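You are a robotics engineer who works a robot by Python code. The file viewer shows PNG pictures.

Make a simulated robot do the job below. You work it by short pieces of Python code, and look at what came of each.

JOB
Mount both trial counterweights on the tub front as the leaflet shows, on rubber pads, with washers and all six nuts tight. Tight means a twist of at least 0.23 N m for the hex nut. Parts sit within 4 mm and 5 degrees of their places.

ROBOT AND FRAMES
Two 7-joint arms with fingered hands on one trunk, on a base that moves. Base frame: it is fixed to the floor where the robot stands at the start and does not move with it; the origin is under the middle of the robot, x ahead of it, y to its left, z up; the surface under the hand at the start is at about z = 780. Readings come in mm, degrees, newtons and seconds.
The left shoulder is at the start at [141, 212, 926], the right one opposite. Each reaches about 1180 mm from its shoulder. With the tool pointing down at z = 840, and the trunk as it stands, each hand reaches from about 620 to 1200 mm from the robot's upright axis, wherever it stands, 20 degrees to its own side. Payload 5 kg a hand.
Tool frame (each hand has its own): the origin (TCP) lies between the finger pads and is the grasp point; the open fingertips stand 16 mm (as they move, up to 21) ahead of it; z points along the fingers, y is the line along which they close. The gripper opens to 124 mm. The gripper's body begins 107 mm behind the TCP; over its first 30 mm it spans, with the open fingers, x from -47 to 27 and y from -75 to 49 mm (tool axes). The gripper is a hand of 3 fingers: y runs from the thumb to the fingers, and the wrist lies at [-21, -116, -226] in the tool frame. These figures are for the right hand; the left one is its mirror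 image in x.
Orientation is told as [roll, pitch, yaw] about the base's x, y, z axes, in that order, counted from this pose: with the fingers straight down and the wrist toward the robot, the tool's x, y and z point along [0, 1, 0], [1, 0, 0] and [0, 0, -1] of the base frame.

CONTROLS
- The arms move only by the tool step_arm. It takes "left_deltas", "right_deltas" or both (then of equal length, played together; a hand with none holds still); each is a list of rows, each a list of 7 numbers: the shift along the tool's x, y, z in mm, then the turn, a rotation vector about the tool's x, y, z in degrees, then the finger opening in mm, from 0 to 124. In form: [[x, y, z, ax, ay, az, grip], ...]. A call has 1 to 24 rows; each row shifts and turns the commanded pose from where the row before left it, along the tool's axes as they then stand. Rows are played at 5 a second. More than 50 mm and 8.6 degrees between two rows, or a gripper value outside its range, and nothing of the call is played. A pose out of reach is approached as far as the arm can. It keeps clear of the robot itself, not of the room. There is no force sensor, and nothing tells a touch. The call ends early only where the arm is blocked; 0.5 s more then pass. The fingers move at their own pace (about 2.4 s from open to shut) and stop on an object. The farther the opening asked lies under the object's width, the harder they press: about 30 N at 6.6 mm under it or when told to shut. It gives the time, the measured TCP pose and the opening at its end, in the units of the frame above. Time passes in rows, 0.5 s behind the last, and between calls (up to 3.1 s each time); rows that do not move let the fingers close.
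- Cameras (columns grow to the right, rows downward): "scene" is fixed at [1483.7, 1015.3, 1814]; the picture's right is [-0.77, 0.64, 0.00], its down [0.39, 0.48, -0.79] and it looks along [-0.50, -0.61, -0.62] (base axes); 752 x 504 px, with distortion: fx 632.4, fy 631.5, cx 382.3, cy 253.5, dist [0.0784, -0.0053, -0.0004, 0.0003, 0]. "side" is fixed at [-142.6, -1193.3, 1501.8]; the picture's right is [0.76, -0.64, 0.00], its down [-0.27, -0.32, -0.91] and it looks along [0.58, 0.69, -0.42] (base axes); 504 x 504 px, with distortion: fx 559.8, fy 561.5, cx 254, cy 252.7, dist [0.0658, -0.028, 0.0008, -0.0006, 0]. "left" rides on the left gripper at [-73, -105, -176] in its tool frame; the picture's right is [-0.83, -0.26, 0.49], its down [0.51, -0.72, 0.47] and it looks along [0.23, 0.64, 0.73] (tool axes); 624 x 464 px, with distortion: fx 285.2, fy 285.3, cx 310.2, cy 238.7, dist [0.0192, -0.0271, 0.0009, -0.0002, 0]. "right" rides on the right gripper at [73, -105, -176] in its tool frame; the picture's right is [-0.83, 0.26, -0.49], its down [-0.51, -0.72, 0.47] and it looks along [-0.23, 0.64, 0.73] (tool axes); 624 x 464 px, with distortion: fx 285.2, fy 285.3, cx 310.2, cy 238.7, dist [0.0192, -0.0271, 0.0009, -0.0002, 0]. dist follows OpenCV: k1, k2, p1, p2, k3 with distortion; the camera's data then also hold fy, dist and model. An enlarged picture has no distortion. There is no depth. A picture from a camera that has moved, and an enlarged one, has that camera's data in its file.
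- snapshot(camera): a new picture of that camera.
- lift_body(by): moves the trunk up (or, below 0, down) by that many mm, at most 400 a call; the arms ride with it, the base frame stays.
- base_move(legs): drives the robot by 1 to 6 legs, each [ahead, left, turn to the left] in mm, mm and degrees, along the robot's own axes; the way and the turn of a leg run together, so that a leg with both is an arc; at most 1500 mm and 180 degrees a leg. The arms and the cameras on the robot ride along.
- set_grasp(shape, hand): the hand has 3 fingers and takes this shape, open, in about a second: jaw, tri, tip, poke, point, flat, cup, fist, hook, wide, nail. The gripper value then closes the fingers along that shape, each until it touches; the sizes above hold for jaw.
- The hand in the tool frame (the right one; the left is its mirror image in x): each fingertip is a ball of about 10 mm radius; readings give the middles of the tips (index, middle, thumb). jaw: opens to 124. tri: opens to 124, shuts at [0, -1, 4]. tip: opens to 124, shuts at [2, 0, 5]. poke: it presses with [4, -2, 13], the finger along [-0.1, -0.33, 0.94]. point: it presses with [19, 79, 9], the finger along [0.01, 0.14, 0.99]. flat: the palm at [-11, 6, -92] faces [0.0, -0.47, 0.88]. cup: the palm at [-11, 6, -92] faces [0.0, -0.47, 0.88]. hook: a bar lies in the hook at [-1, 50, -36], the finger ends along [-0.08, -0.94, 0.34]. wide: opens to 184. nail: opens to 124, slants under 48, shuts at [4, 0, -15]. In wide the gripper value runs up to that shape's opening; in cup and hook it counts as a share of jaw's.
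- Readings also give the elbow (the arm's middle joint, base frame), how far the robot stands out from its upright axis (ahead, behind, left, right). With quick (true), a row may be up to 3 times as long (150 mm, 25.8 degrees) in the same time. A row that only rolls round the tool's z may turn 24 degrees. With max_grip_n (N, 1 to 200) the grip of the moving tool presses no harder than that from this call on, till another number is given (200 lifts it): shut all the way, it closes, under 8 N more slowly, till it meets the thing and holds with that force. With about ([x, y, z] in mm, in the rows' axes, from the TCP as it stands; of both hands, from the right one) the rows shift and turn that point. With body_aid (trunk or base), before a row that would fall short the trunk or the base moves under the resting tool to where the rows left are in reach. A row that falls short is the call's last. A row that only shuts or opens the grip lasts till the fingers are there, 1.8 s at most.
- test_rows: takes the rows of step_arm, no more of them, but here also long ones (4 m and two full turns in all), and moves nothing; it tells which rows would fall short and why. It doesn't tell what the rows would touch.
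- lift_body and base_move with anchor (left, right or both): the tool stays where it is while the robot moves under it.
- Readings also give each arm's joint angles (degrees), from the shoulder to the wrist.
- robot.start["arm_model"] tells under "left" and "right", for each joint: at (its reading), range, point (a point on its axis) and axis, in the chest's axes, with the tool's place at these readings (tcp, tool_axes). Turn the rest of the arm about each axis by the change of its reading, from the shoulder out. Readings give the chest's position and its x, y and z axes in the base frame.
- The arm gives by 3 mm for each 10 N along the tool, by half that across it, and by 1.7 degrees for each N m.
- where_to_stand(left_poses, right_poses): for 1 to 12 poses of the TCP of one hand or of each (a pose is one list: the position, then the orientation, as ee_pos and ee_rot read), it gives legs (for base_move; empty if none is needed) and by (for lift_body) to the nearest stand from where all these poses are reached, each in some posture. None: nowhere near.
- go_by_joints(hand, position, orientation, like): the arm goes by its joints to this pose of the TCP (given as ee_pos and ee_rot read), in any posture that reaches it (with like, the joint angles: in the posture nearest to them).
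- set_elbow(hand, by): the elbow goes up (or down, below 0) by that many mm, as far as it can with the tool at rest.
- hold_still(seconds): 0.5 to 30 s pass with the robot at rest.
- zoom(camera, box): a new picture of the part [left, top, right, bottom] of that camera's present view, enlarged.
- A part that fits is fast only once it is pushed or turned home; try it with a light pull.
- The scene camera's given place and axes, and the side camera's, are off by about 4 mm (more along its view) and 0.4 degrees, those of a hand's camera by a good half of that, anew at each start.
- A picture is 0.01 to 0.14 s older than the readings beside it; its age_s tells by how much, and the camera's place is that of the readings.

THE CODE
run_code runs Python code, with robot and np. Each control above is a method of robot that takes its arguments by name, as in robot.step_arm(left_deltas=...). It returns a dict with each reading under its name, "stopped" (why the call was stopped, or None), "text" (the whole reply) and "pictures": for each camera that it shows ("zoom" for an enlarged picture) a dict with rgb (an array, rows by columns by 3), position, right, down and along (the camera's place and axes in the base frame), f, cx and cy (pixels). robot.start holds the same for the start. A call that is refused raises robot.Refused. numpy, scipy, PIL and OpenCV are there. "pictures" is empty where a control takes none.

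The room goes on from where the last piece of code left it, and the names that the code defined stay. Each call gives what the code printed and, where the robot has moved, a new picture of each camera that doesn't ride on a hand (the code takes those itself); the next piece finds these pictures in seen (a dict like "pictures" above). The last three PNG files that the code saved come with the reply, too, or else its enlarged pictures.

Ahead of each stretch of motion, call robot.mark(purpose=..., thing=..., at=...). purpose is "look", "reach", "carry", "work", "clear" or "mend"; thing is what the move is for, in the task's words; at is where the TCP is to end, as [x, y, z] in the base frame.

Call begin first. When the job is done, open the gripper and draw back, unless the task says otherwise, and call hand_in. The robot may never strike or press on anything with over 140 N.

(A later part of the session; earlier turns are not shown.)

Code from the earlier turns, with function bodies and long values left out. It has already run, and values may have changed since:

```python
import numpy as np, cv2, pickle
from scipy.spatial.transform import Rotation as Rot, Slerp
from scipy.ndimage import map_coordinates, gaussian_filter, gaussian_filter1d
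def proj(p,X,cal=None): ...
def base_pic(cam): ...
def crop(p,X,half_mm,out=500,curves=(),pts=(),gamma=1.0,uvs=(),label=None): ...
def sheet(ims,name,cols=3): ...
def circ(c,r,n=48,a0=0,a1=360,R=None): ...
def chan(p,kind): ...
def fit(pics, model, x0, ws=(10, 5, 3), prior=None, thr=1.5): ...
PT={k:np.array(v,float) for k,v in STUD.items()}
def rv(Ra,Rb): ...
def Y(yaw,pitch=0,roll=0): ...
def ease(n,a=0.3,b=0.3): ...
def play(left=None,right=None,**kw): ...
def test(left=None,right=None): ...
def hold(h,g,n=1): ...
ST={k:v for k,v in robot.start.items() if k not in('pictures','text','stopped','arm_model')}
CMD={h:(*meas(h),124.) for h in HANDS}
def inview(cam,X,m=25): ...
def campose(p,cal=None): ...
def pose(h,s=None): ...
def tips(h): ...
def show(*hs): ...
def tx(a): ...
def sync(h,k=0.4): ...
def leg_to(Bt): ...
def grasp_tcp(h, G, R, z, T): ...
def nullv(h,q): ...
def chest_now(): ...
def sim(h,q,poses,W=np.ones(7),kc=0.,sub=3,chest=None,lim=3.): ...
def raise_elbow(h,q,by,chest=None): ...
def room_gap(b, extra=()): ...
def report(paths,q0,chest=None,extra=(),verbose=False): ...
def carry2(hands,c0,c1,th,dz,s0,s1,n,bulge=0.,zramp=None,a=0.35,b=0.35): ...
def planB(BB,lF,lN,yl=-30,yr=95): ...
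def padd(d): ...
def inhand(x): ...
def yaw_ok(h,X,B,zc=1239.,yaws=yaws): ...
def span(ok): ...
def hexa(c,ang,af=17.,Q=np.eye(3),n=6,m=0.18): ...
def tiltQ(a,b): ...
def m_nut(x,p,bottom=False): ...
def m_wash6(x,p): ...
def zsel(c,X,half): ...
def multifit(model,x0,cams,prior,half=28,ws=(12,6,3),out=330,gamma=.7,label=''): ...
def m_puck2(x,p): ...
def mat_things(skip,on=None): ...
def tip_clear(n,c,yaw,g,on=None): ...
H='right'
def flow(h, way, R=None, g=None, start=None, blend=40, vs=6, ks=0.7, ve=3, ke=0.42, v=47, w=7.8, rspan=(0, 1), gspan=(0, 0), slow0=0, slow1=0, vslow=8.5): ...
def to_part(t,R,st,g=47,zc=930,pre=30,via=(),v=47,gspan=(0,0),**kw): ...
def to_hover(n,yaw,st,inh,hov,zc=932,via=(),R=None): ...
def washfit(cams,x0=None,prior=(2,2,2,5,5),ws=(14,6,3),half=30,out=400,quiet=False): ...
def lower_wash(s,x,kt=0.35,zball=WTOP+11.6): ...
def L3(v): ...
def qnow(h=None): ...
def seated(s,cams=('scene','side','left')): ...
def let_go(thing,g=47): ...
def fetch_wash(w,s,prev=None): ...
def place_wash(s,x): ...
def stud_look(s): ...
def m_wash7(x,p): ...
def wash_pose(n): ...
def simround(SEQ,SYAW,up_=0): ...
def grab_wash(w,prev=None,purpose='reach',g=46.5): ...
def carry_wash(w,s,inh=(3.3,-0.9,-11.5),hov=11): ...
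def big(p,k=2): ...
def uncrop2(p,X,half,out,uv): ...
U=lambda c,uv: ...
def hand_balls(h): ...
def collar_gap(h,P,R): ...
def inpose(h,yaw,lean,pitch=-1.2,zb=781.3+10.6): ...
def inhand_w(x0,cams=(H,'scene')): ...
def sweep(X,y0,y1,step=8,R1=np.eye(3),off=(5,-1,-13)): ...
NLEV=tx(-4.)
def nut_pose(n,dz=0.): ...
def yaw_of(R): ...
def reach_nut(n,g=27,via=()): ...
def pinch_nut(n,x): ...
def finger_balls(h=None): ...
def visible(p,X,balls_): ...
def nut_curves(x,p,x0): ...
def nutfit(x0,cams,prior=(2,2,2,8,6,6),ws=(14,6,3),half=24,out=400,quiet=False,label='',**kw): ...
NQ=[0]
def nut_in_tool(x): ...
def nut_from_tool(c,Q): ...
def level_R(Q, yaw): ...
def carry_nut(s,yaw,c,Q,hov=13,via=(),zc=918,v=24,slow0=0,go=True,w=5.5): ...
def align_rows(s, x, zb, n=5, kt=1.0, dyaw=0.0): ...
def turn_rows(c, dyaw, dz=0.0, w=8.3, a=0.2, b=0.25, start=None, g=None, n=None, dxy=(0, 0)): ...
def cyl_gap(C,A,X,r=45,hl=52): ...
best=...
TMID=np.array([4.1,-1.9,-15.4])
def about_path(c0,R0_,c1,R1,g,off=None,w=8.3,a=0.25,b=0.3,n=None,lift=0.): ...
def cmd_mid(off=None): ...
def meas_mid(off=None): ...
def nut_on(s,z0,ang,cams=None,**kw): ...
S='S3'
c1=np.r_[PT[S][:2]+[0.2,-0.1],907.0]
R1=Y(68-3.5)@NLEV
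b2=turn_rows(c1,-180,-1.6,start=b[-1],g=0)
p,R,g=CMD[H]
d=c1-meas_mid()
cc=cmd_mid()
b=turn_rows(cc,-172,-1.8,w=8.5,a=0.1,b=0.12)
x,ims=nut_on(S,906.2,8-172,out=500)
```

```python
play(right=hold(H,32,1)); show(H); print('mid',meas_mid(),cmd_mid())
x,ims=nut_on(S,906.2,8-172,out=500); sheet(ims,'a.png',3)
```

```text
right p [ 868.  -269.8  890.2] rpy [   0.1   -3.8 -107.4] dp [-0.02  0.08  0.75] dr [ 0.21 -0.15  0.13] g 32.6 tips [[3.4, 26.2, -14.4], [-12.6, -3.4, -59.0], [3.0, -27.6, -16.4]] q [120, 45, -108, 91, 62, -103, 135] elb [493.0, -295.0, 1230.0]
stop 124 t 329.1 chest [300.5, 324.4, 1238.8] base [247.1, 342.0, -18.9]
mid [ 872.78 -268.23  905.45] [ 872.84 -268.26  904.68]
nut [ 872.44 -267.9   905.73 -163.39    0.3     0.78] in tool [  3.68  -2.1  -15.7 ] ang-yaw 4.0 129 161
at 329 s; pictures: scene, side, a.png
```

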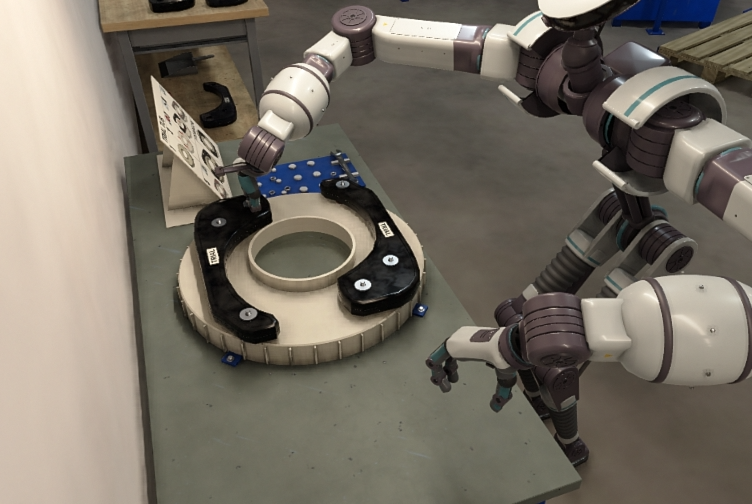

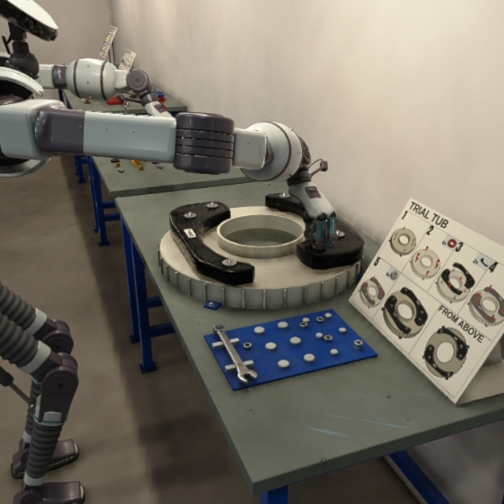

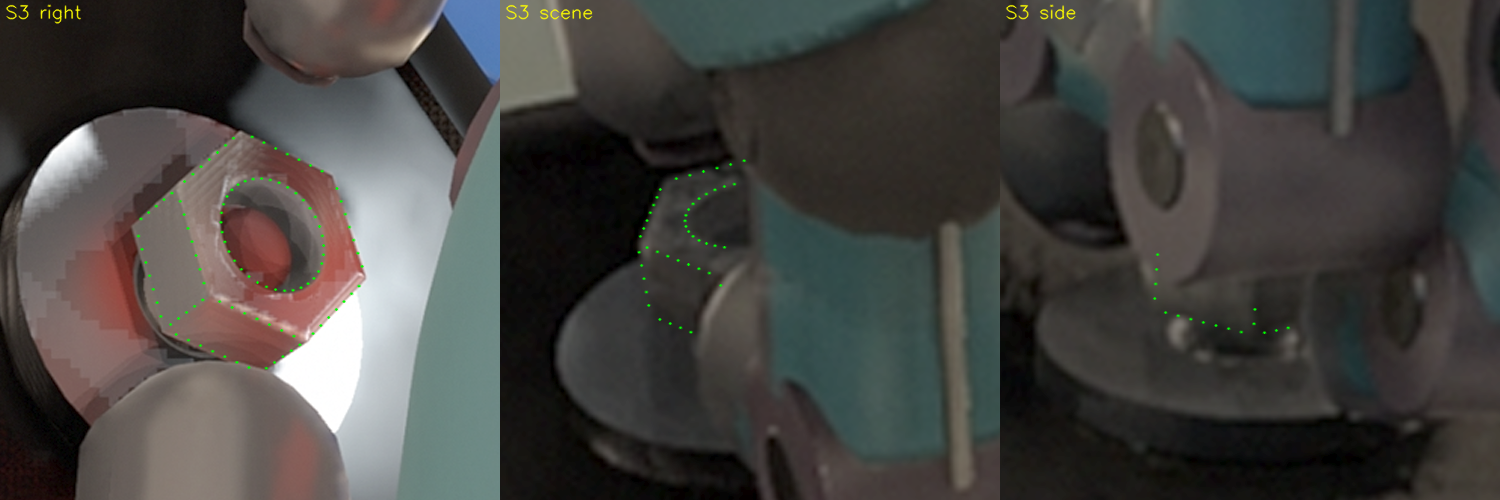

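```python
open('lib11.py','a').write('''
ITIP=np.array([3.2,33.3,-14.6]); IDIR=np.array([0.06,np.cos(np.radians(48)),-np.sin(np.radians(48))])
def orbit_rho(az,R,zb,ztop,delta):
    # distance from the stud at which the index tip presses on the nut by delta
    u=np.array([np.cos(np.radians(az)),np.sin(np.radians(az)),0]); A=np.linspace(0,18,19)[:,None]*(R@IDIR); rho=np.arange(9,26,0.1)
    X=rho[:,None,None]*u+A[None]+[0,0,zb]; d=np.hypot(np.maximum(np.hypot(X[...,0],X[...,1])-8.8,0),np.maximum(X[...,2]-(ztop-0.3),0)).min(1)
    return rho[np.nonzero(d<9.5-delta)[0][-1]]
def orbit_rows(s,az0,turns,yaw0,yaw1,zt0,zb=906.3,delta=2.0,per=14,gain=2.8,g=48,err=np.zeros(3),lead=2):
    n=int(round(turns*per)); out=[]
    for i in range(-lead+1,n+lead+1):
        f=np.clip(i/n,0,1); az=az0-360*(i if 0<i<=n else (0.5*i if i<=0 else n+0.5*(i-n)))/per; R=Y(yaw0+(yaw1-yaw0)*f); zt=max(901.2,zt0-gain*turns*f)
        rho=orbit_rho(az,R,zb,zt,delta)+(2.5*(-i) if i<=0 else 3.5*max(0,i-n))
        X=np.r_[PT[s][:2]+rho*np.array([np.cos(np.radians(az)),np.sin(np.radians(az))]),zb]; out.append((X-R@ITIP-err,R,g))
    return out
''')
exec(open('lib11.py').read())
P,Rm=pose(H); err=P-CMD[H][0]; print(err); y0=yaw_of(CMD[H][1])
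b=orbit_rows('S3',y0-10,1.0,y0+3,-45,905.9,err=err*[.5,.5,.8])
st=CMD[H]; pre=[(st[0]+[0,0,1.2]+st[1][:,1]*(-f*7),st[1]@tx(2*f+1),48) for f in (0.2,0.7,1.0)]
b=pre+b; T_=np.array([q_[0]+q_[1]@ITIP-PT['S3'] for q_ in b]); print(np.c_[np.hypot(T_[:,0],T_[:,1]),np.degrees(np.arctan2(T_[:,1],T_[:,0])),T_[:,2]+902.5].round(1).tolist())
print(len(b),report({H:b},{H:qnow()}),test(right=b))
```

```text
[-0.02  0.08  0.75]
[[35.0, -107.6, 906.6], [31.7, -107.7, 905.8], [29.8, -107.7, 905.3], [18.7, -104.6, 905.7], [16.2, -117.4, 905.7], [16.2, -143.1, 905.7], [16.2, -168.8, 905.7], [16.2, 165.5, 905.7], [16.7, 139.7, 905.7], [17.2, 114.0, 905.7], [17.0, 88.2, 905.7], [16.2, 62.4, 905.7], [15.9, 36.7, 905.7], [15.8, 10.9, 905.7], [15.7, -14.8, 905.7], [15.7, -40.4, 905.7], [15.6, -66.1, 905.7], [15.5, -91.7, 905.7], [15.4, -117.4, 905.7], [18.9, -130.3, 905.7], [22.4, -143.1, 905.7]]
21  | right margin 12 (j6) room 147 dq 4.2 err 0.0 end [124, 64, -112, 110, 48, -66, 86] every row is in reach
right fingertips at the last pose, as now bent (base frame): [[849.0, -275.0, 907.0], [816.0, -266.0, 951.0], [810.0, -237.0, 909.0]]
at 329 s; pictures: scene, side
```

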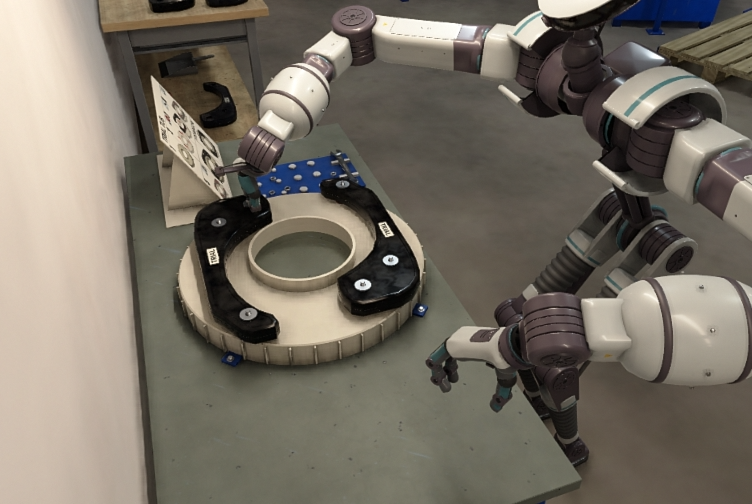

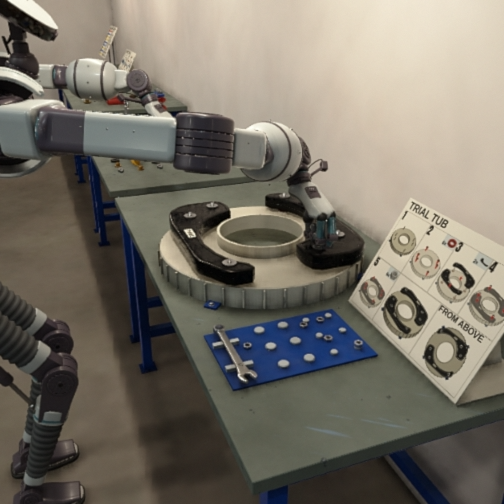

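```python
open('lib11.py','a').write('''
def lead_in(b,n=3,g=48):
    p,R,_=CMD[H]; r=Rot.from_matrix(b[0][1]@R.T).as_rotvec(); X0=p+R@ITIP; X1=b[0][0]+b[0][1]@ITIP; out=[]
    for i in range(1,n+1):
        f=i/(n+1); Q=Rot.from_rotvec(r*f).as_matrix()@R; X=X0+(X1-X0)*np.array([f**1.15,f**1.15,min(1,2*f)]); out.append((X-Q@ITIP,Q,g))
    return out+b
''')
exec(open('lib11.py').read())
b=lead_in(orbit_rows('S3',y0-10,1.0,y0+3,-45,905.9,err=err*[.5,.5,.8]))
robot.mark(purpose='work',thing='hex nut',at=L3(b[-1][0]))
play(right=b); show(H); print(tips(H)[0]-PT['S3'])
open('lib11.py','a').write('''
def nut_search(s,zs=(906,904.5,903,901.5),cams=None,out=400):
    best=None; cams=[c for c in (cams or [H,'scene','side','left']) if inview(c,PT[s],0)]; ps=[zsel(c,PT[s],32) for c in cams]; B=finger_balls(); sc=[]
    G=[]
    for p in ps:
        g=chan(p,'gray'); gy,gx=np.gradient(gaussian_filter(g,1.5 if p['cam']==H else 0.7)); G.append((gx,gy))
    for z in np.arange(900.2,907.6,0.35):
        for a in np.arange(0,60,2.):
            x=np.array([*PT[s][:2],z,a,0,0]); t=0
            for p,(gx,gy) in zip(ps,G):
                cs=nut_curves(x,p,x); P=np.concatenate([c[0] for c in cs]); UV_=[proj(p,c[0]) for c in cs]; uv=np.concatenate(UV_); T=np.concatenate([np.gradient(u,axis=0) for u in UV_]); T/=np.linalg.norm(T,axis=1,keepdims=True)+1e-9
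                v=abs(map_coordinates(gx,[uv[:,1],uv[:,0]],order=1)*T[:,1]-map_coordinates(gy,[uv[:,1],uv[:,0]],order=1)*T[:,0]); t+=(np.minimum(v,4)*visible(p,P,B)).sum()
            sc.append((t,z,a))
    t,z,a=max(sc); return nut_on(s,z,a,cams,out=out)
''')
exec(open('lib11.py').read())
x,ims=nut_search('S3',out=500); sheet(ims,'a.png',3)
```

```text
right p [ 828.3 -259.6  892. ] rpy [ -0.1  -0.2 -45. ] dp [-0.26 -0.14  0.94] dr [-0.21 -0.11 -0.04] g 48.5 tips [[2.8, 33.8, -15.1], [-12.8, -3.7, -56.7], [2.7, -35.5, -15.6]] q [124, 65, -112, 110, 48, -66, 86] elb [336.0, -354.0, 1242.0]
stop 125 t 333.8 chest [299.6, 324.3, 1238.7] base [247.1, 342.0, -18.9]
[-18.16 -14.19   4.73]
nut [ 872.63 -266.19  906.46   54.13   -0.55   -0.1 ] in tool [ 26.69  36.05 -14.31] ang-yaw -20.8 203 234
at 334 s; pictures: scene, side, a.png
```

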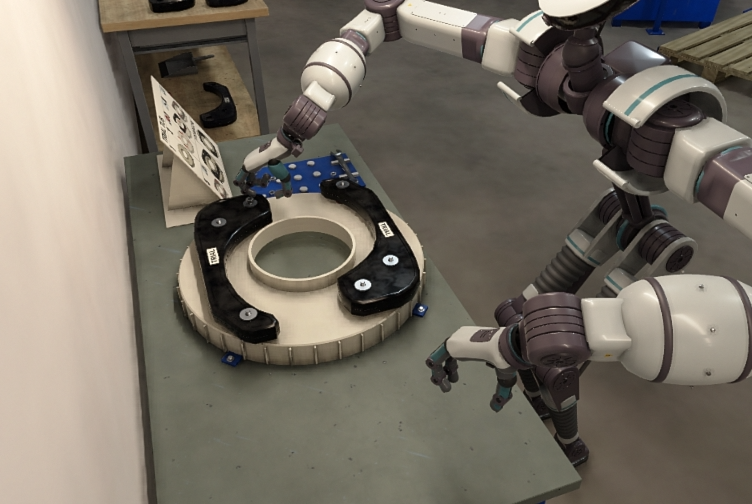

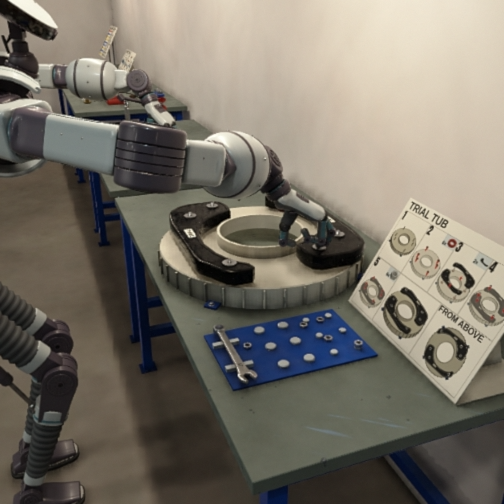

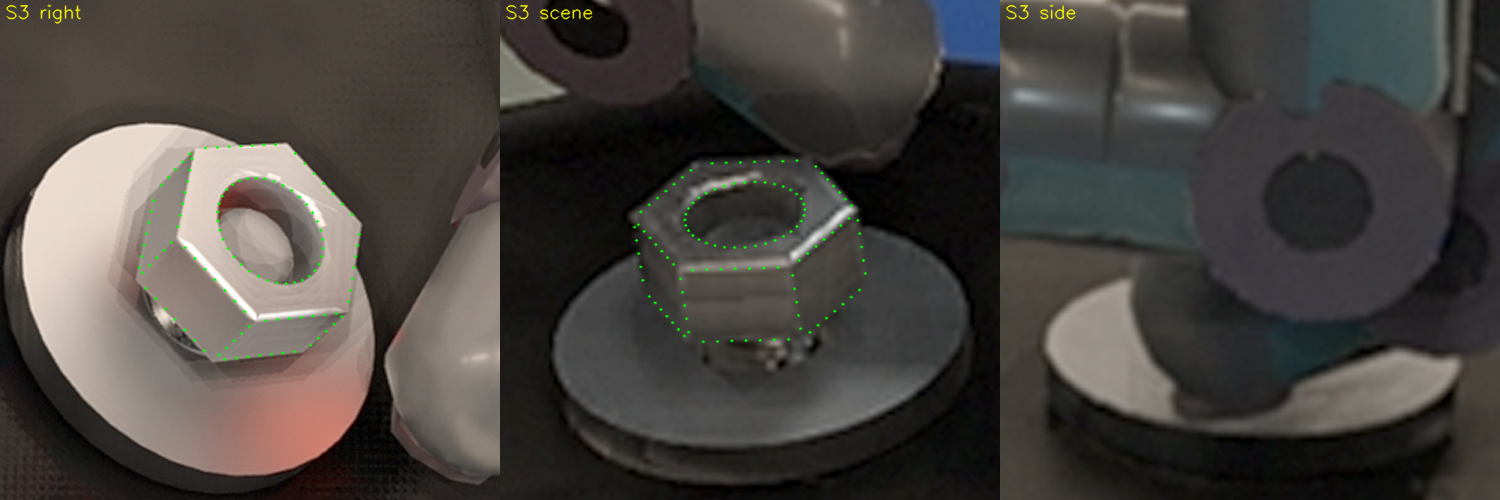

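```python
s='S3'; ims=[]
for c in [H,'scene']:
    p=zsel(c,PT[s],26); o,_=campose(p); v=(PT[s]-o); v/=np.linalg.norm(v); e1=np.cross(v,[0,0,1.]); e1/=np.linalg.norm(e1); e2=np.r_[v[:2],0]/np.linalg.norm(v[:2]); te=-v[2]/np.linalg.norm(v[:2])
    xw_,i1=fit([p],lambda y,p:[(circ(np.r_[y,893.2],18,72),'gray',0)],PT[s][:2],ws=(16,8,4) if c==H else (6,3))
    xn,_,im=nutfit([*PT[s][:2],905.5,54,0,0],[c],prior=(2,2,0.01,5,.01,.01),quiet=True)
    print(c,'tan',te.round(2),'e1',e1,'e2',e2,'washer',xw_-PT[s][:2],'nut@905.5',xn[:2]-PT[s][:2],'rel washer lateral/along',(xn[:2]-xw_)@e1[:2],(xn[:2]-xw_)@e2[:2])
    ims.append(crop(p,PT[s],20,750,curves=[circ(PT[s],4.05),circ(np.r_[xw_,893.2],18,72),circ(np.r_[PT[s][:2],905.4],5.2)],gamma=.8))
sheet(ims,'a.png')
```

```text
right tan 1.11 e1 [-0.9  -0.44  0.  ] e2 [ 0.44 -0.9   0.  ] washer [0.7  0.68] nut@905.5 [0.71 0.34] rel washer lateral/along 0.1432471054723585 0.3126198196173379
scene tan 0.64 e1 [-0.9   0.43  0.  ] e2 [-0.43 -0.9   0.  ] washer [ 0.12 -0.03] nut@905.5 [-0.35 -0.3 ] rel washer lateral/along 0.3111189587337835 0.44194378238910004
at 334 s; pictures: a.png
```

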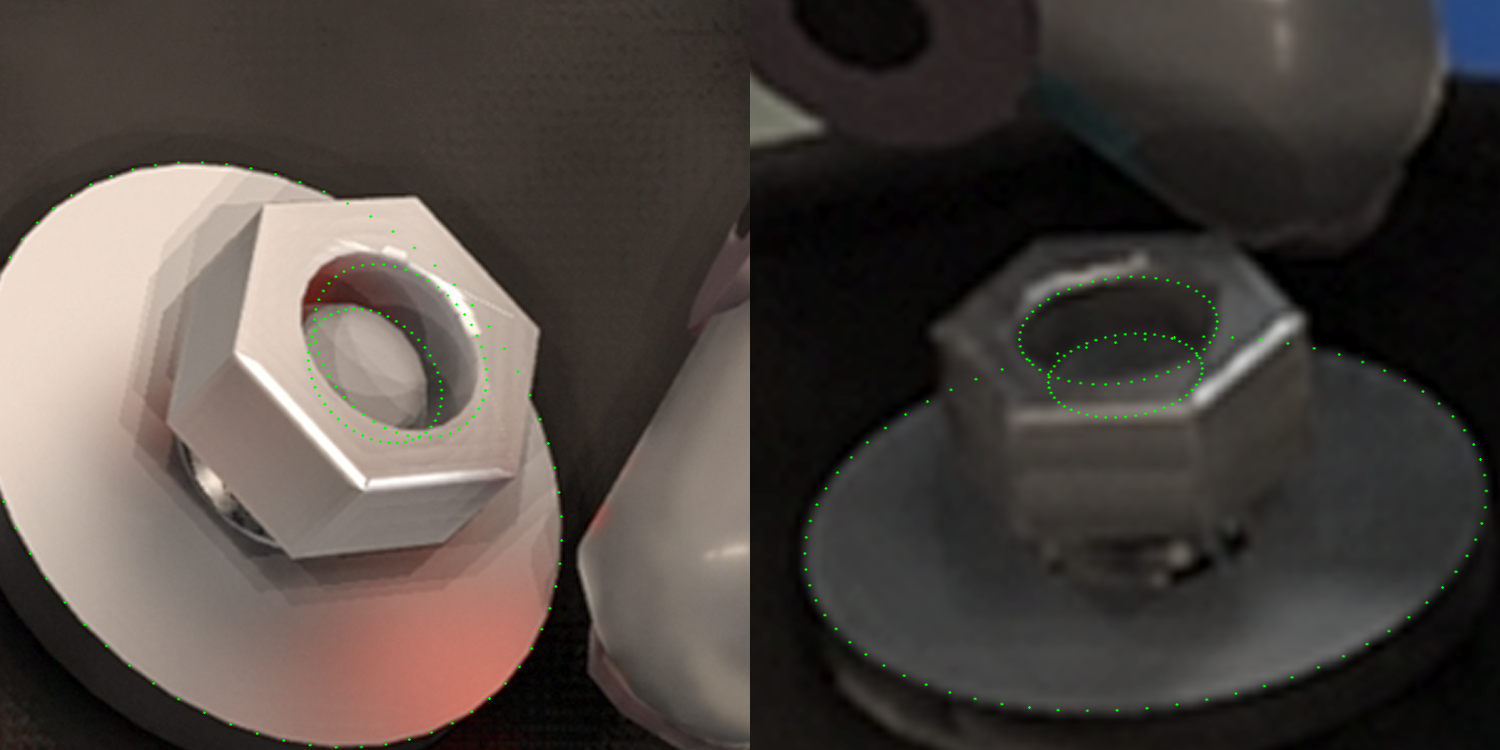

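```python
open('lib11.py','a').write('''
def nut_z(s,z0,ang,cam='scene',out=400):
    # the nut is on the stud's axis: height and angle from one picture
    x=np.array([*PT[s][:2],z0,ang,0,0]); o,_=campose(base_pic(cam)); v=PT[s]-o; e2=v[:2]/np.linalg.norm(v[:2]); te=-v[2]/np.linalg.norm(v[:2])
    xn,_,im=nutfit(x,[cam],prior=(2,2,0.01,15,.01,.01),quiet=True,half=22,out=out,label=s); d=xn[:2]-PT[s][:2]
    return xn[2]+te*(d@e2),xn[3]%60,d@np.array([e2[1],-e2[0]]),NQ[0],im
def nut_state(s,cams=None,out=400):
    x,ims=nut_search(s,cams=cams,out=out); res={}
    for c in cams or [H,'scene','side','left']:
        if not inview(c,PT[s],0): continue
        o,_=campose(base_pic(c)); v=PT[s]-o; z0=x[2]-v[2]/np.linalg.norm(v[:2])*((x[:2]-PT[s][:2])@v[:2]/np.linalg.norm(v[:2]))
        r=nut_z(s,z0,x[3],c); res[c]=r[:4]; print('  ',s,c,'z %.2f ang %.1f lat %.2f q %.2f'%r[:4])
    return x,res,ims
''')
exec(open('lib11.py').read())
P,Rm=pose(H); err=P-CMD[H][0]
b=orbit_rows('S3',-160,0.72,-45,-45,905.7,err=err,delta=3.4,zb=906.0,per=16)[:-2]; b=lead_in(b,1)
play(right=b); show(H); print(tips(H)[0]-PT['S3'], 'cmd tip',CMD[H][0]+CMD[H][1]@ITIP+err-PT['S3'])
x,res,ims=nut_state('S3',out=500); sheet(ims,'a.png',3)
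```

```text
right p [ 853.  -259.1  891.8] rpy [  0.    0.1 -44.9] dp [1.34 0.17 1.37] dr [0.1  0.05 0.05] g 48.5 tips [[3.4, 35.9, -14.0], [-12.8, -3.7, -56.7], [2.7, -35.5, -15.6]] q [126, 62, -113, 107, 50, -66, 85] elb [364.0, -348.0, 1245.0]
stop 126 t 337.2 chest [301.6, 324.3, 1233.9] base [247.2, 341.9, -18.9]
[  8.5  -14.82   3.24] cmd tip [  4.89 -13.44   3.46]
nut [ 872.95 -266.75  905.17   22.09    0.25   -0.04] in tool [  8.72  19.5  -13.36] ang-yaw 7.0 193 282
   S3 right z 904.86 ang 22.7 lat -0.88 q 0.92
   S3 scene z 904.68 ang 19.3 lat 0.21 q 0.72
   S3 side z 904.84 ang 23.5 lat -0.00 q 0.84
at 337 s; pictures: scene, side, a.png
```

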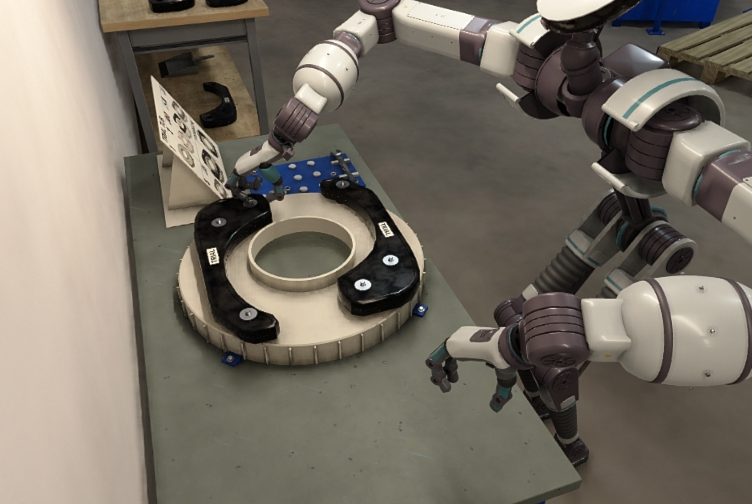

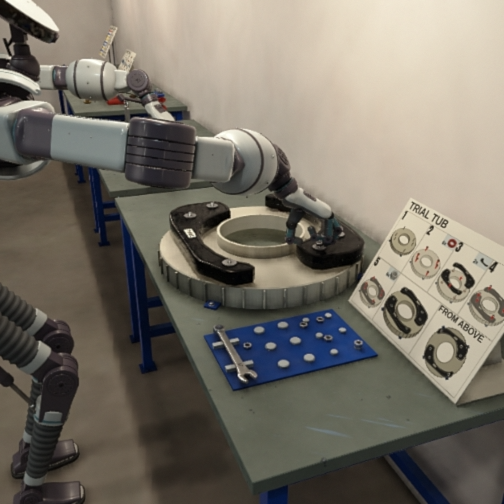

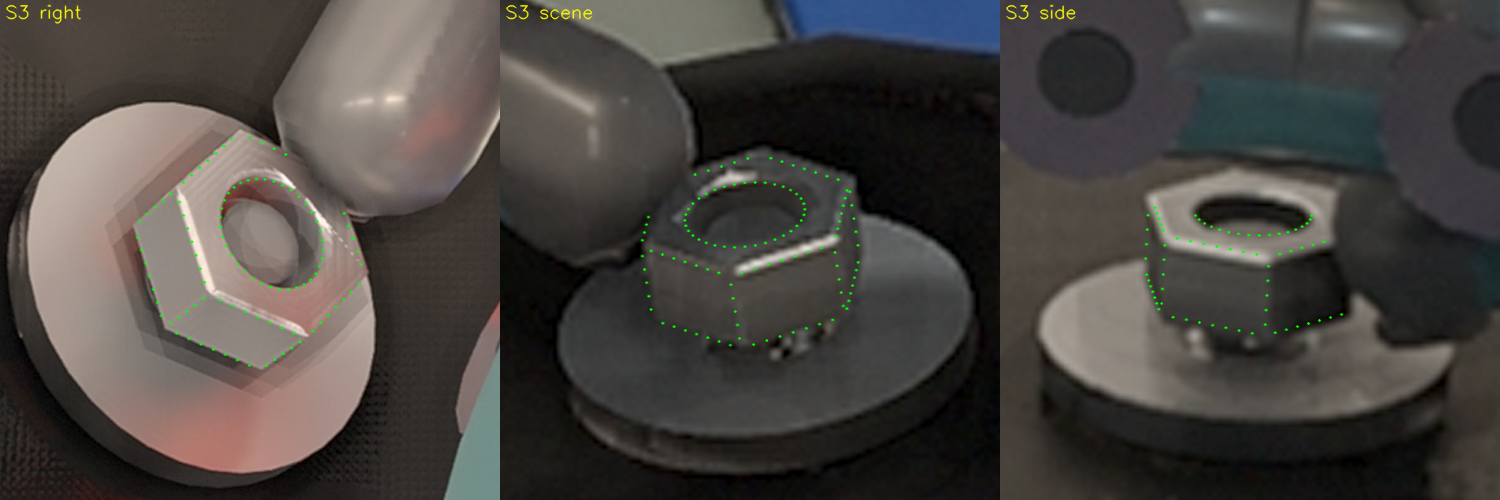

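```python
err=err*0.5+0.5*np.array([0.3,0.3,1.0])
b=orbit_rows('S3',-59,2.0,-45,-45,904.75,err=err,delta=4.6,zb=905.3,per=12,gain=1.8)[2:-2]; print(len(b))
play(right=b); show(H); print(tips(H)[0]-PT['S3'], 'cmd tip',CMD[H][0]+CMD[H][1]@ITIP+err-PT['S3'])
x,res,ims=nut_state('S3',out=500); sheet(ims,'a.png',3)
```

```text
24
right p [ 851.7 -256.6  891.3] rpy [ -0.    0.1 -45. ] dp [-0.43 -1.14  1.56] dr [ 0.02  0.06 -0.01] g 48.9 tips [[3.0, 36.4, -14.3], [-12.8, -3.7, -56.7], [2.7, -35.5, -15.6]] q [127, 62, -114, 108, 50, -66, 86] elb [362.0, -347.0, 1244.0]
stop 127 t 342.6 chest [301.5, 324.1, 1231.7] base [247.2, 341.9, -18.9]
[  7.22 -12.9    3.02] cmd tip [ 5.61 -9.34  2.76]
nut [ 872.1  -267.21  902.7     6.65   -0.32    0.06] in tool [  6.92  21.98 -11.44] ang-yaw -8.3 248 293
   S3 right z 902.51 ang 5.8 lat 0.21 q 0.94
   S3 scene z 902.81 ang 6.9 lat 0.12 q 0.80
   S3 side z 902.76 ang 8.7 lat -0.13 q 0.90
at 343 s; pictures: scene, side, a.png
```

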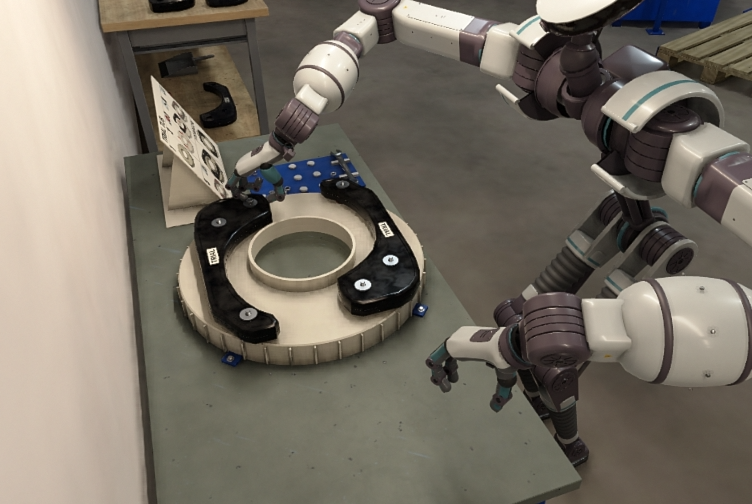

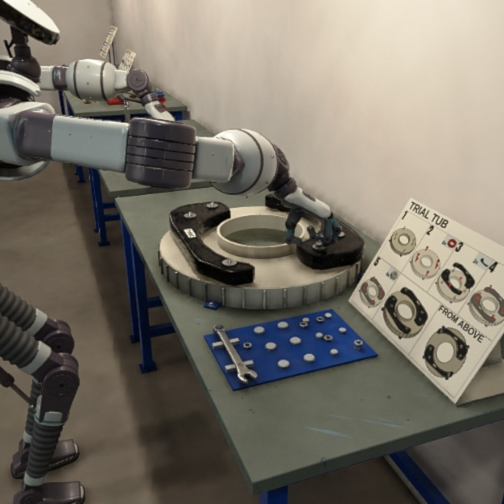

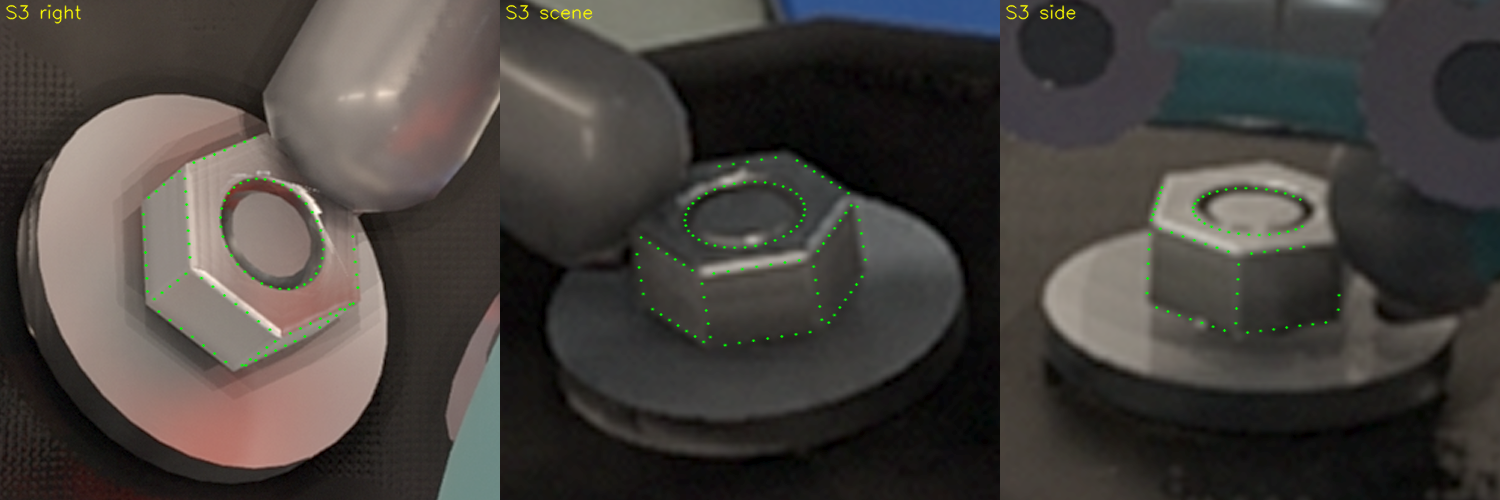

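```python
b=orbit_rows('S3',-59,1.0,-45,-45,902.75,err=err,delta=4.2,zb=905.0,per=12,gain=1.0)[2:-2]; ims=[]; zz,aa=902.77,7.
for k in range(6):
    play(right=b[2*k:2*k+2]); T_=tips(H)[0]-PT['S3']; ct=CMD[H][0]+CMD[H][1]@ITIP+err-PT['S3']
    print('az %.0f'%np.degrees(np.arctan2(ct[1],ct[0])),'tip',T_,'rho %.1f'%np.hypot(*T_[:2]),'cmd',ct,'tool tip',ST['right_fingertips'][0])
    x,res,im=nut_state('S3',out=260); ims+=im
sheet(ims,'a.png',6)
```

```text
az -119 tip [ -7.38 -13.74   3.29] rho 15.6 cmd [ -6.45 -11.63   2.46] tool tip [2.9, 32.7, -15.0]
nut [ 872.45 -267.12  903.28   12.19    0.13   -0.16] in tool [ 18.04  28.15 -12.44] ang-yaw -2.6 170 225
   S3 right z 903.19 ang 12.0 lat -0.20 q 0.95
   S3 scene z 903.17 ang 13.6 lat -0.04 q 0.61
   S3 side z 902.44 ang 12.2 lat 0.04 q 1.00
az -179 tip [-15.52  -1.34   5.45] rho 15.6 cmd [-13.2   -0.23   2.46] tool tip [2.7, 31.7, -16.1]
nut [ 872.62 -266.76  902.99   12.58    0.77   -0.99] in tool [ 15.27  41.5  -11.07] ang-yaw -2.1 165 225
   S3 right z 902.61 ang 12.1 lat -0.53 q 0.94
   S3 scene z 903.18 ang 15.1 lat -0.41 q 0.68
   S3 side z 902.34 ang 11.7 lat -0.04 q 0.76
az 121 tip [-7.79 12.79  5.83] rho 15.0 cmd [-6.75 11.23  2.46] tool tip [2.8, 32.7, -15.4]
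nut [ 872.8  -267.07  902.16    8.2     0.1     0.35] in tool [-0.23 47.44 -9.13] ang-yaw -6.7 96 155
   S3 right z 901.58 ang 8.6 lat -0.57 q 0.94
   S3 scene z 902.17 ang 7.3 lat -0.10 q 0.74
   S3 side z 902.38 ang 6.6 lat 0.47 q 0.51
az 61 tip [7.78 9.79 6.83] rho 12.5 cmd [ 6.3  11.37  2.46] tool tip [2.2, 35.2, -14.9]
nut [ 872.55 -268.37  900.56   30.5    -2.49    7.74] in tool [-10.83  37.51  -6.08] ang-yaw 15.4 115 204
   S3 right z 902.01 ang 33.3 lat -0.19 q 0.85
   S3 scene z 899.01 ang 35.7 lat -0.23 q 0.77
   S3 side z 900.08 ang 19.6 lat 0.65 q 0.51
az 1 tip [14.33  3.43  8.26] rho 14.7 cmd [12.8   0.22  2.46] tool tip [4.0, 32.6, -16.0]
nut [ 873.2  -266.6   901.35   -6.86    2.57   -1.81] in tool [-7.44 24.98 -6.62] ang-yaw -22.1 194 292
   S3 right z 900.49 ang 50.7 lat -1.13 q 0.87
   S3 scene z 901.69 ang 45.5 lat 0.54 q 0.67
   S3 side z 901.72 ang 54.8 lat -0.06 q 0.70
az -59 tip [  9.07 -12.18   3.02] rho 15.2 cmd [  6.54 -10.89   2.46] tool tip [3.1, 35.0, -14.3]
nut [ 872.63 -266.88  901.79   13.38    0.07   -0.78] in tool [  5.83  19.94 -10.51] ang-yaw -1.7 232 298
   S3 right z 901.42 ang 13.1 lat -0.51 q 0.94
   S3 scene z 901.91 ang 13.5 lat 0.06 q 0.74
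   S3 side z 901.76 ang 16.2 lat -0.14 q 0.82
at 349 s; pictures: scene, side, a.png
```

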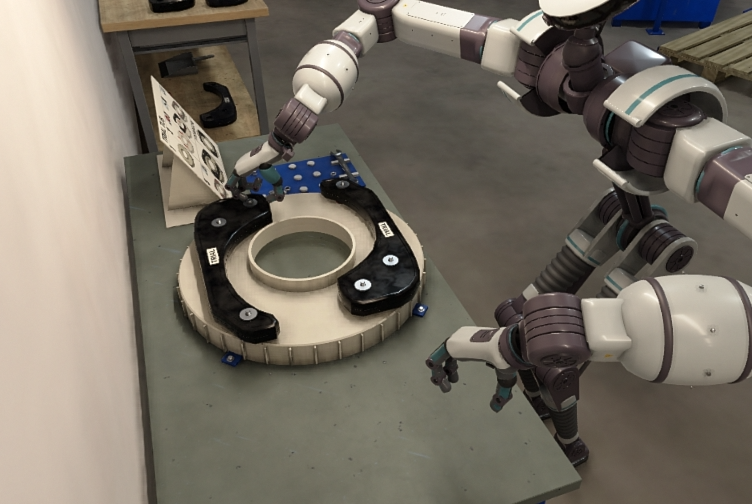

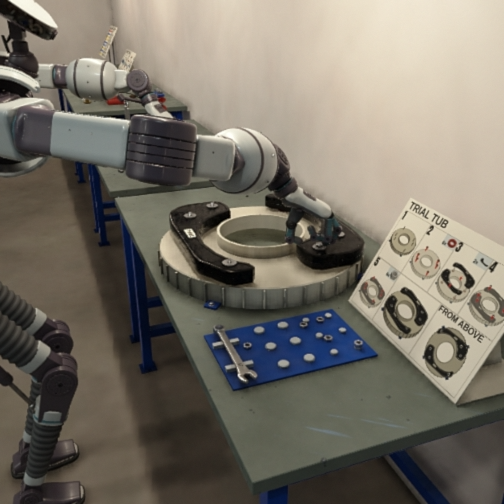

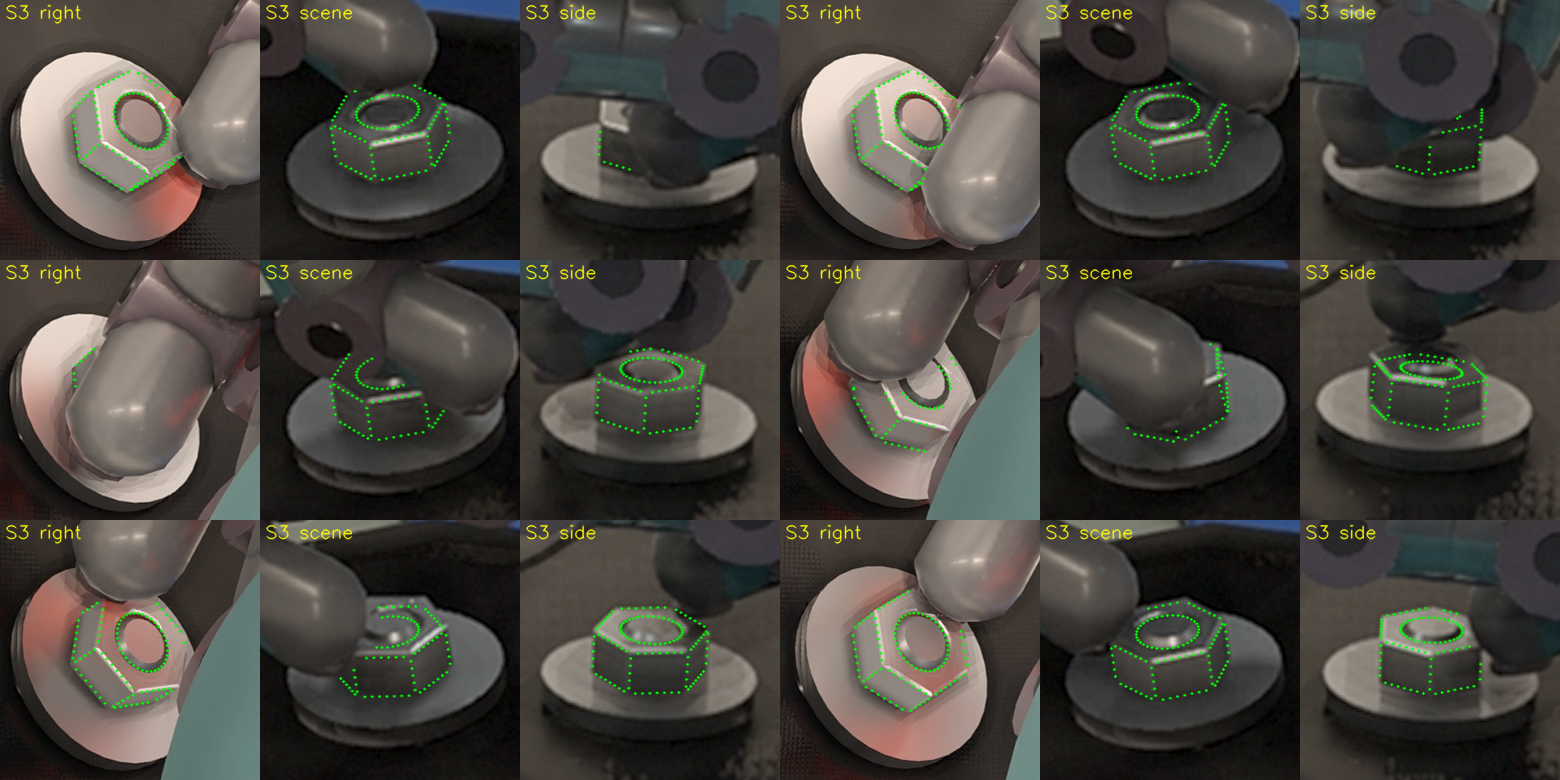

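```python
P,Rm=pose(H); sync(H,0.5); ang=13.5
c1=np.r_[PT['S3'][:2],905.6]; R1=Y(ang+60-4)@NLEV
c0=cmd_mid(); b=about_path(c0,CMD[H][1],c1,R1,30,a=0.15,b=0.2,lift=1.5)
# the centre moves over in the first rows, so the index leaves the nut at once
n=len(b); f=ease(n,.15,.2); b=[(q_[0]+(c1-c0)*[1,1,0]*(min(1,(i+1)/4.)-f[i]),q_[1],48 if i<3 else 30) for i,q_ in enumerate(b)]
print(len(b),report({H:b},{H:qnow()}))
robot.mark(purpose='reach',thing='hex nut',at=L3(b[-1][0]))
play(right=b); show(H); print('mid',meas_mid(),c1)
x,res,ims=nut_state('S3',out=500); sheet(ims,'a.png',3)
```

```text
16  | right margin 31 (j5) room 107 dq 18.0 err 0.0 end [112, 54, -96, 68, 133, -71, -86]
right p [ 876.2 -266.6  891.3] rpy [-0.3 -4.2 69.7] dp [-1.01 -0.66  0.97] dr [ 0.07 -0.37  0.14] g 30.9 tips [[3.7, 23.8, -14.6], [-13.4, -4.4, -55.9], [3.3, -26.1, -16.4]] q [113, 54, -97, 69, 133, -70, -86] elb [421.0, -329.0, 1195.0]
stop 134 t 352.5 chest [301.4, 324.9, 1237.3] base [247.1, 341.9, -18.9]
mid [ 871.2  -267.96  906.54] [ 872.3  -267.28  905.6 ]
nut [ 872.44 -266.8   901.48   12.37    0.52   -3.36] in tool [  3.36  -0.75 -10.24] ang-yaw 2.7 127 172
   S3 right z 901.98 ang 12.1 lat -0.28 q 0.89
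   S3 scene z 901.16 ang 12.4 lat 0.00 q 1.00
   S3 side z 901.32 ang 17.9 lat -0.31 q 0.64
at 352 s; pictures: scene, side, a.png
```

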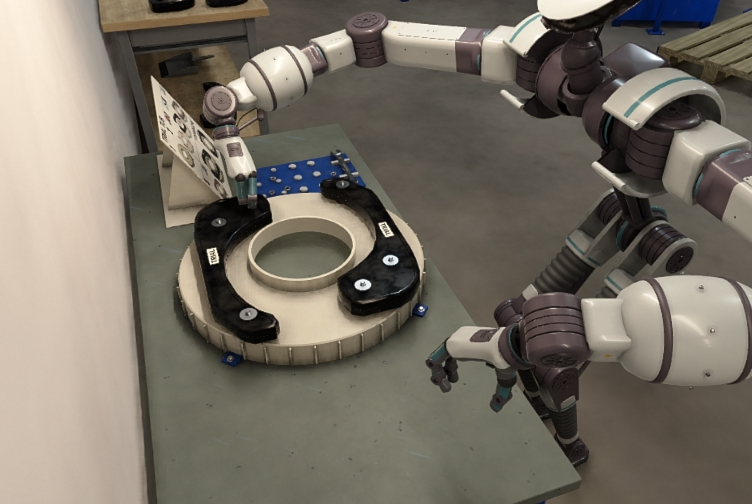

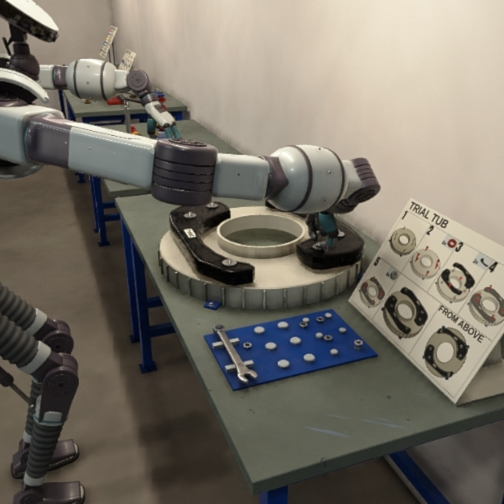

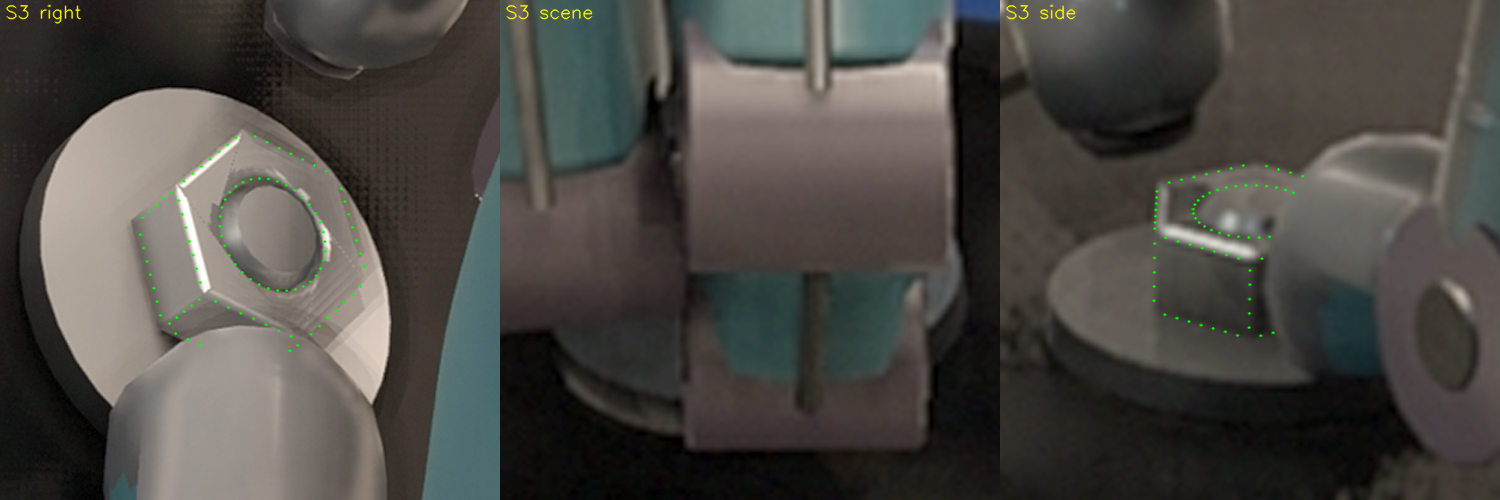

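```python
p,R,g=CMD[H]; d=np.r_[PT['S3'][:2],903.8]-meas_mid(); d[:2]*=0.8
robot.mark(purpose='work',thing='hex nut',at=L3(p+d))
play(right=[(p+d,R,30)]+[(p+d,R,0)]*4,max_grip_n=200); show(H); print('mid',meas_mid(),cmd_mid(),tips(H)-PT['S3'])
x,ims=nut_on('S3',901.8,12.3,out=500); sheet(ims,'a.png',3)
```

```text
right p [ 878.2 -266.   889.6] rpy [-0.3 -4.2 69.6] dp [ 0.14 -0.61  1.98] dr [ 0.07 -0.35  0.09] g 8.4 tips [[7.7, 12.9, -13.7], [-12.7, -4.1, -69.1], [2.7, -18.5, -15.7]] q [113, 54, -97, 68, 133, -70, -86] elb [423.0, -328.0, 1194.0]
stop 135 t 354.9 chest [301.5, 325.0, 1237.3] base [247.2, 341.9, -18.9]
mid [ 873.23 -267.37  904.81] [ 873.18 -266.73  902.86] [[  2.75  15.11   1.64]
 [ 14.28 -11.58  55.76]
 [ -3.53 -16.12   1.37]]
nut [ 872.97 -266.27  900.86   13.38    2.35   -0.62] in tool [  4.75  -1.25 -11.4 ] ang-yaw 3.8 85 106
at 355 s; pictures: scene, side, a.png
```

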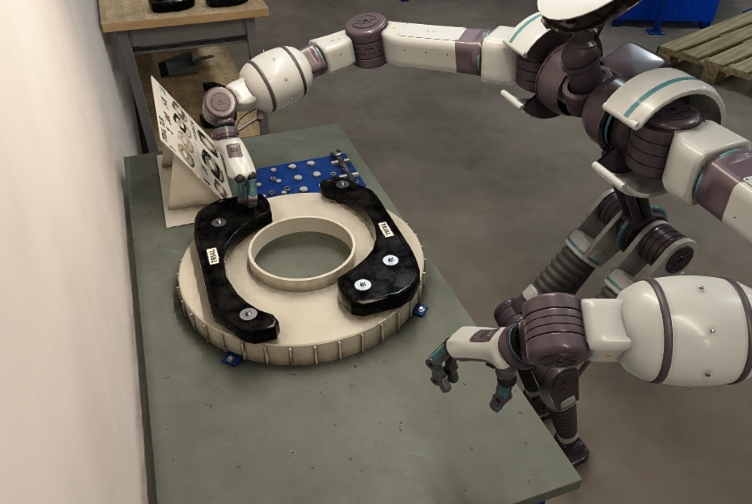

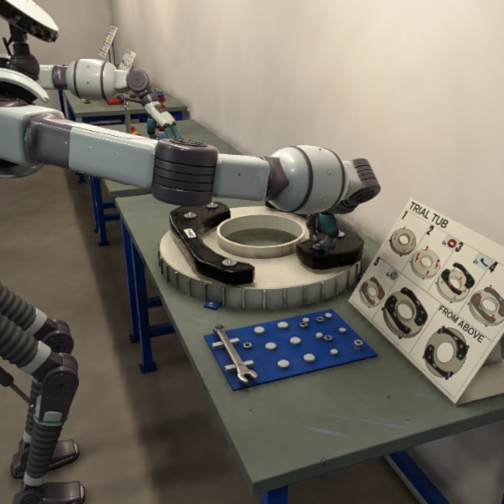

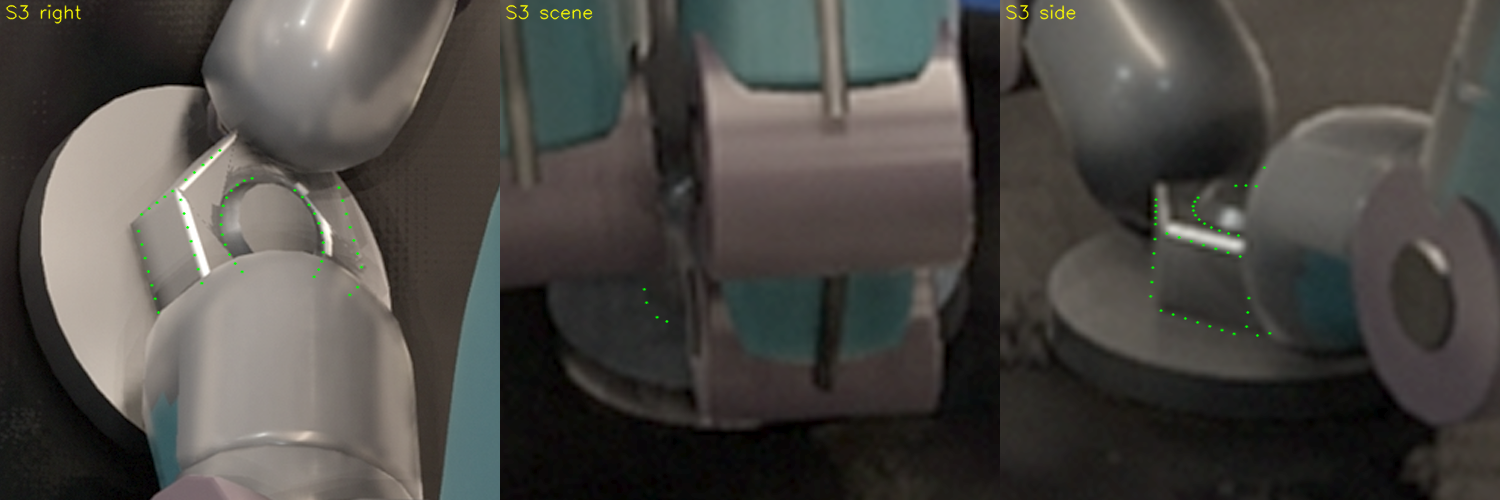

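```python
open('lib11.py','a').write('''
def twist_state(s,ang,z=901.3,out=400,cams=None):
    P,R=pose(H); x,ims=nut_on(s,z,ang,cams=cams,out=out); T=np.array(ST[H+'_fingertips'])
    print('  yaw %.1f dyaw %.2f mid'%(yaw_of(R),rv(CMD[H][1],R)[2]),(meas_mid()-PT[s]).round(1),'dp',P-CMD[H][0],'tips',T[0],T[2],'line %.1f'%np.degrees(np.arctan2(T[0,0]-T[2,0],T[0,1]-T[2,1])),'g',ST[H+'_grip_width'])
    return x,ims
''')
exec(open('lib11.py').read())
cc=np.r_[PT['S3'][:2],0]-(pose(H)[0]-CMD[H][0])*[.5,.5,0]
play(right=turn_rows(cc,-100,-0.4,w=8.4,a=.15,b=.2))
x,ims=twist_state('S3',12.3-100,out=500); sheet(ims,'a.png',3)
```

```text
nut [ 872.3  -267.06  901.16  -86.09   -1.18   -3.16] in tool [  5.72  -1.3  -12.43] ang-yaw 4.4 127 185
  yaw -30.5 dyaw 0.04 mid [-1.5 -0.8  1.5] dp [-1.45 -0.06  1.6 ] tips [  7.7  12.9 -13.7] [  3.  -16.8 -16.5] line 9.0 g 7.7
at 358 s; pictures: scene, side, a.png
```

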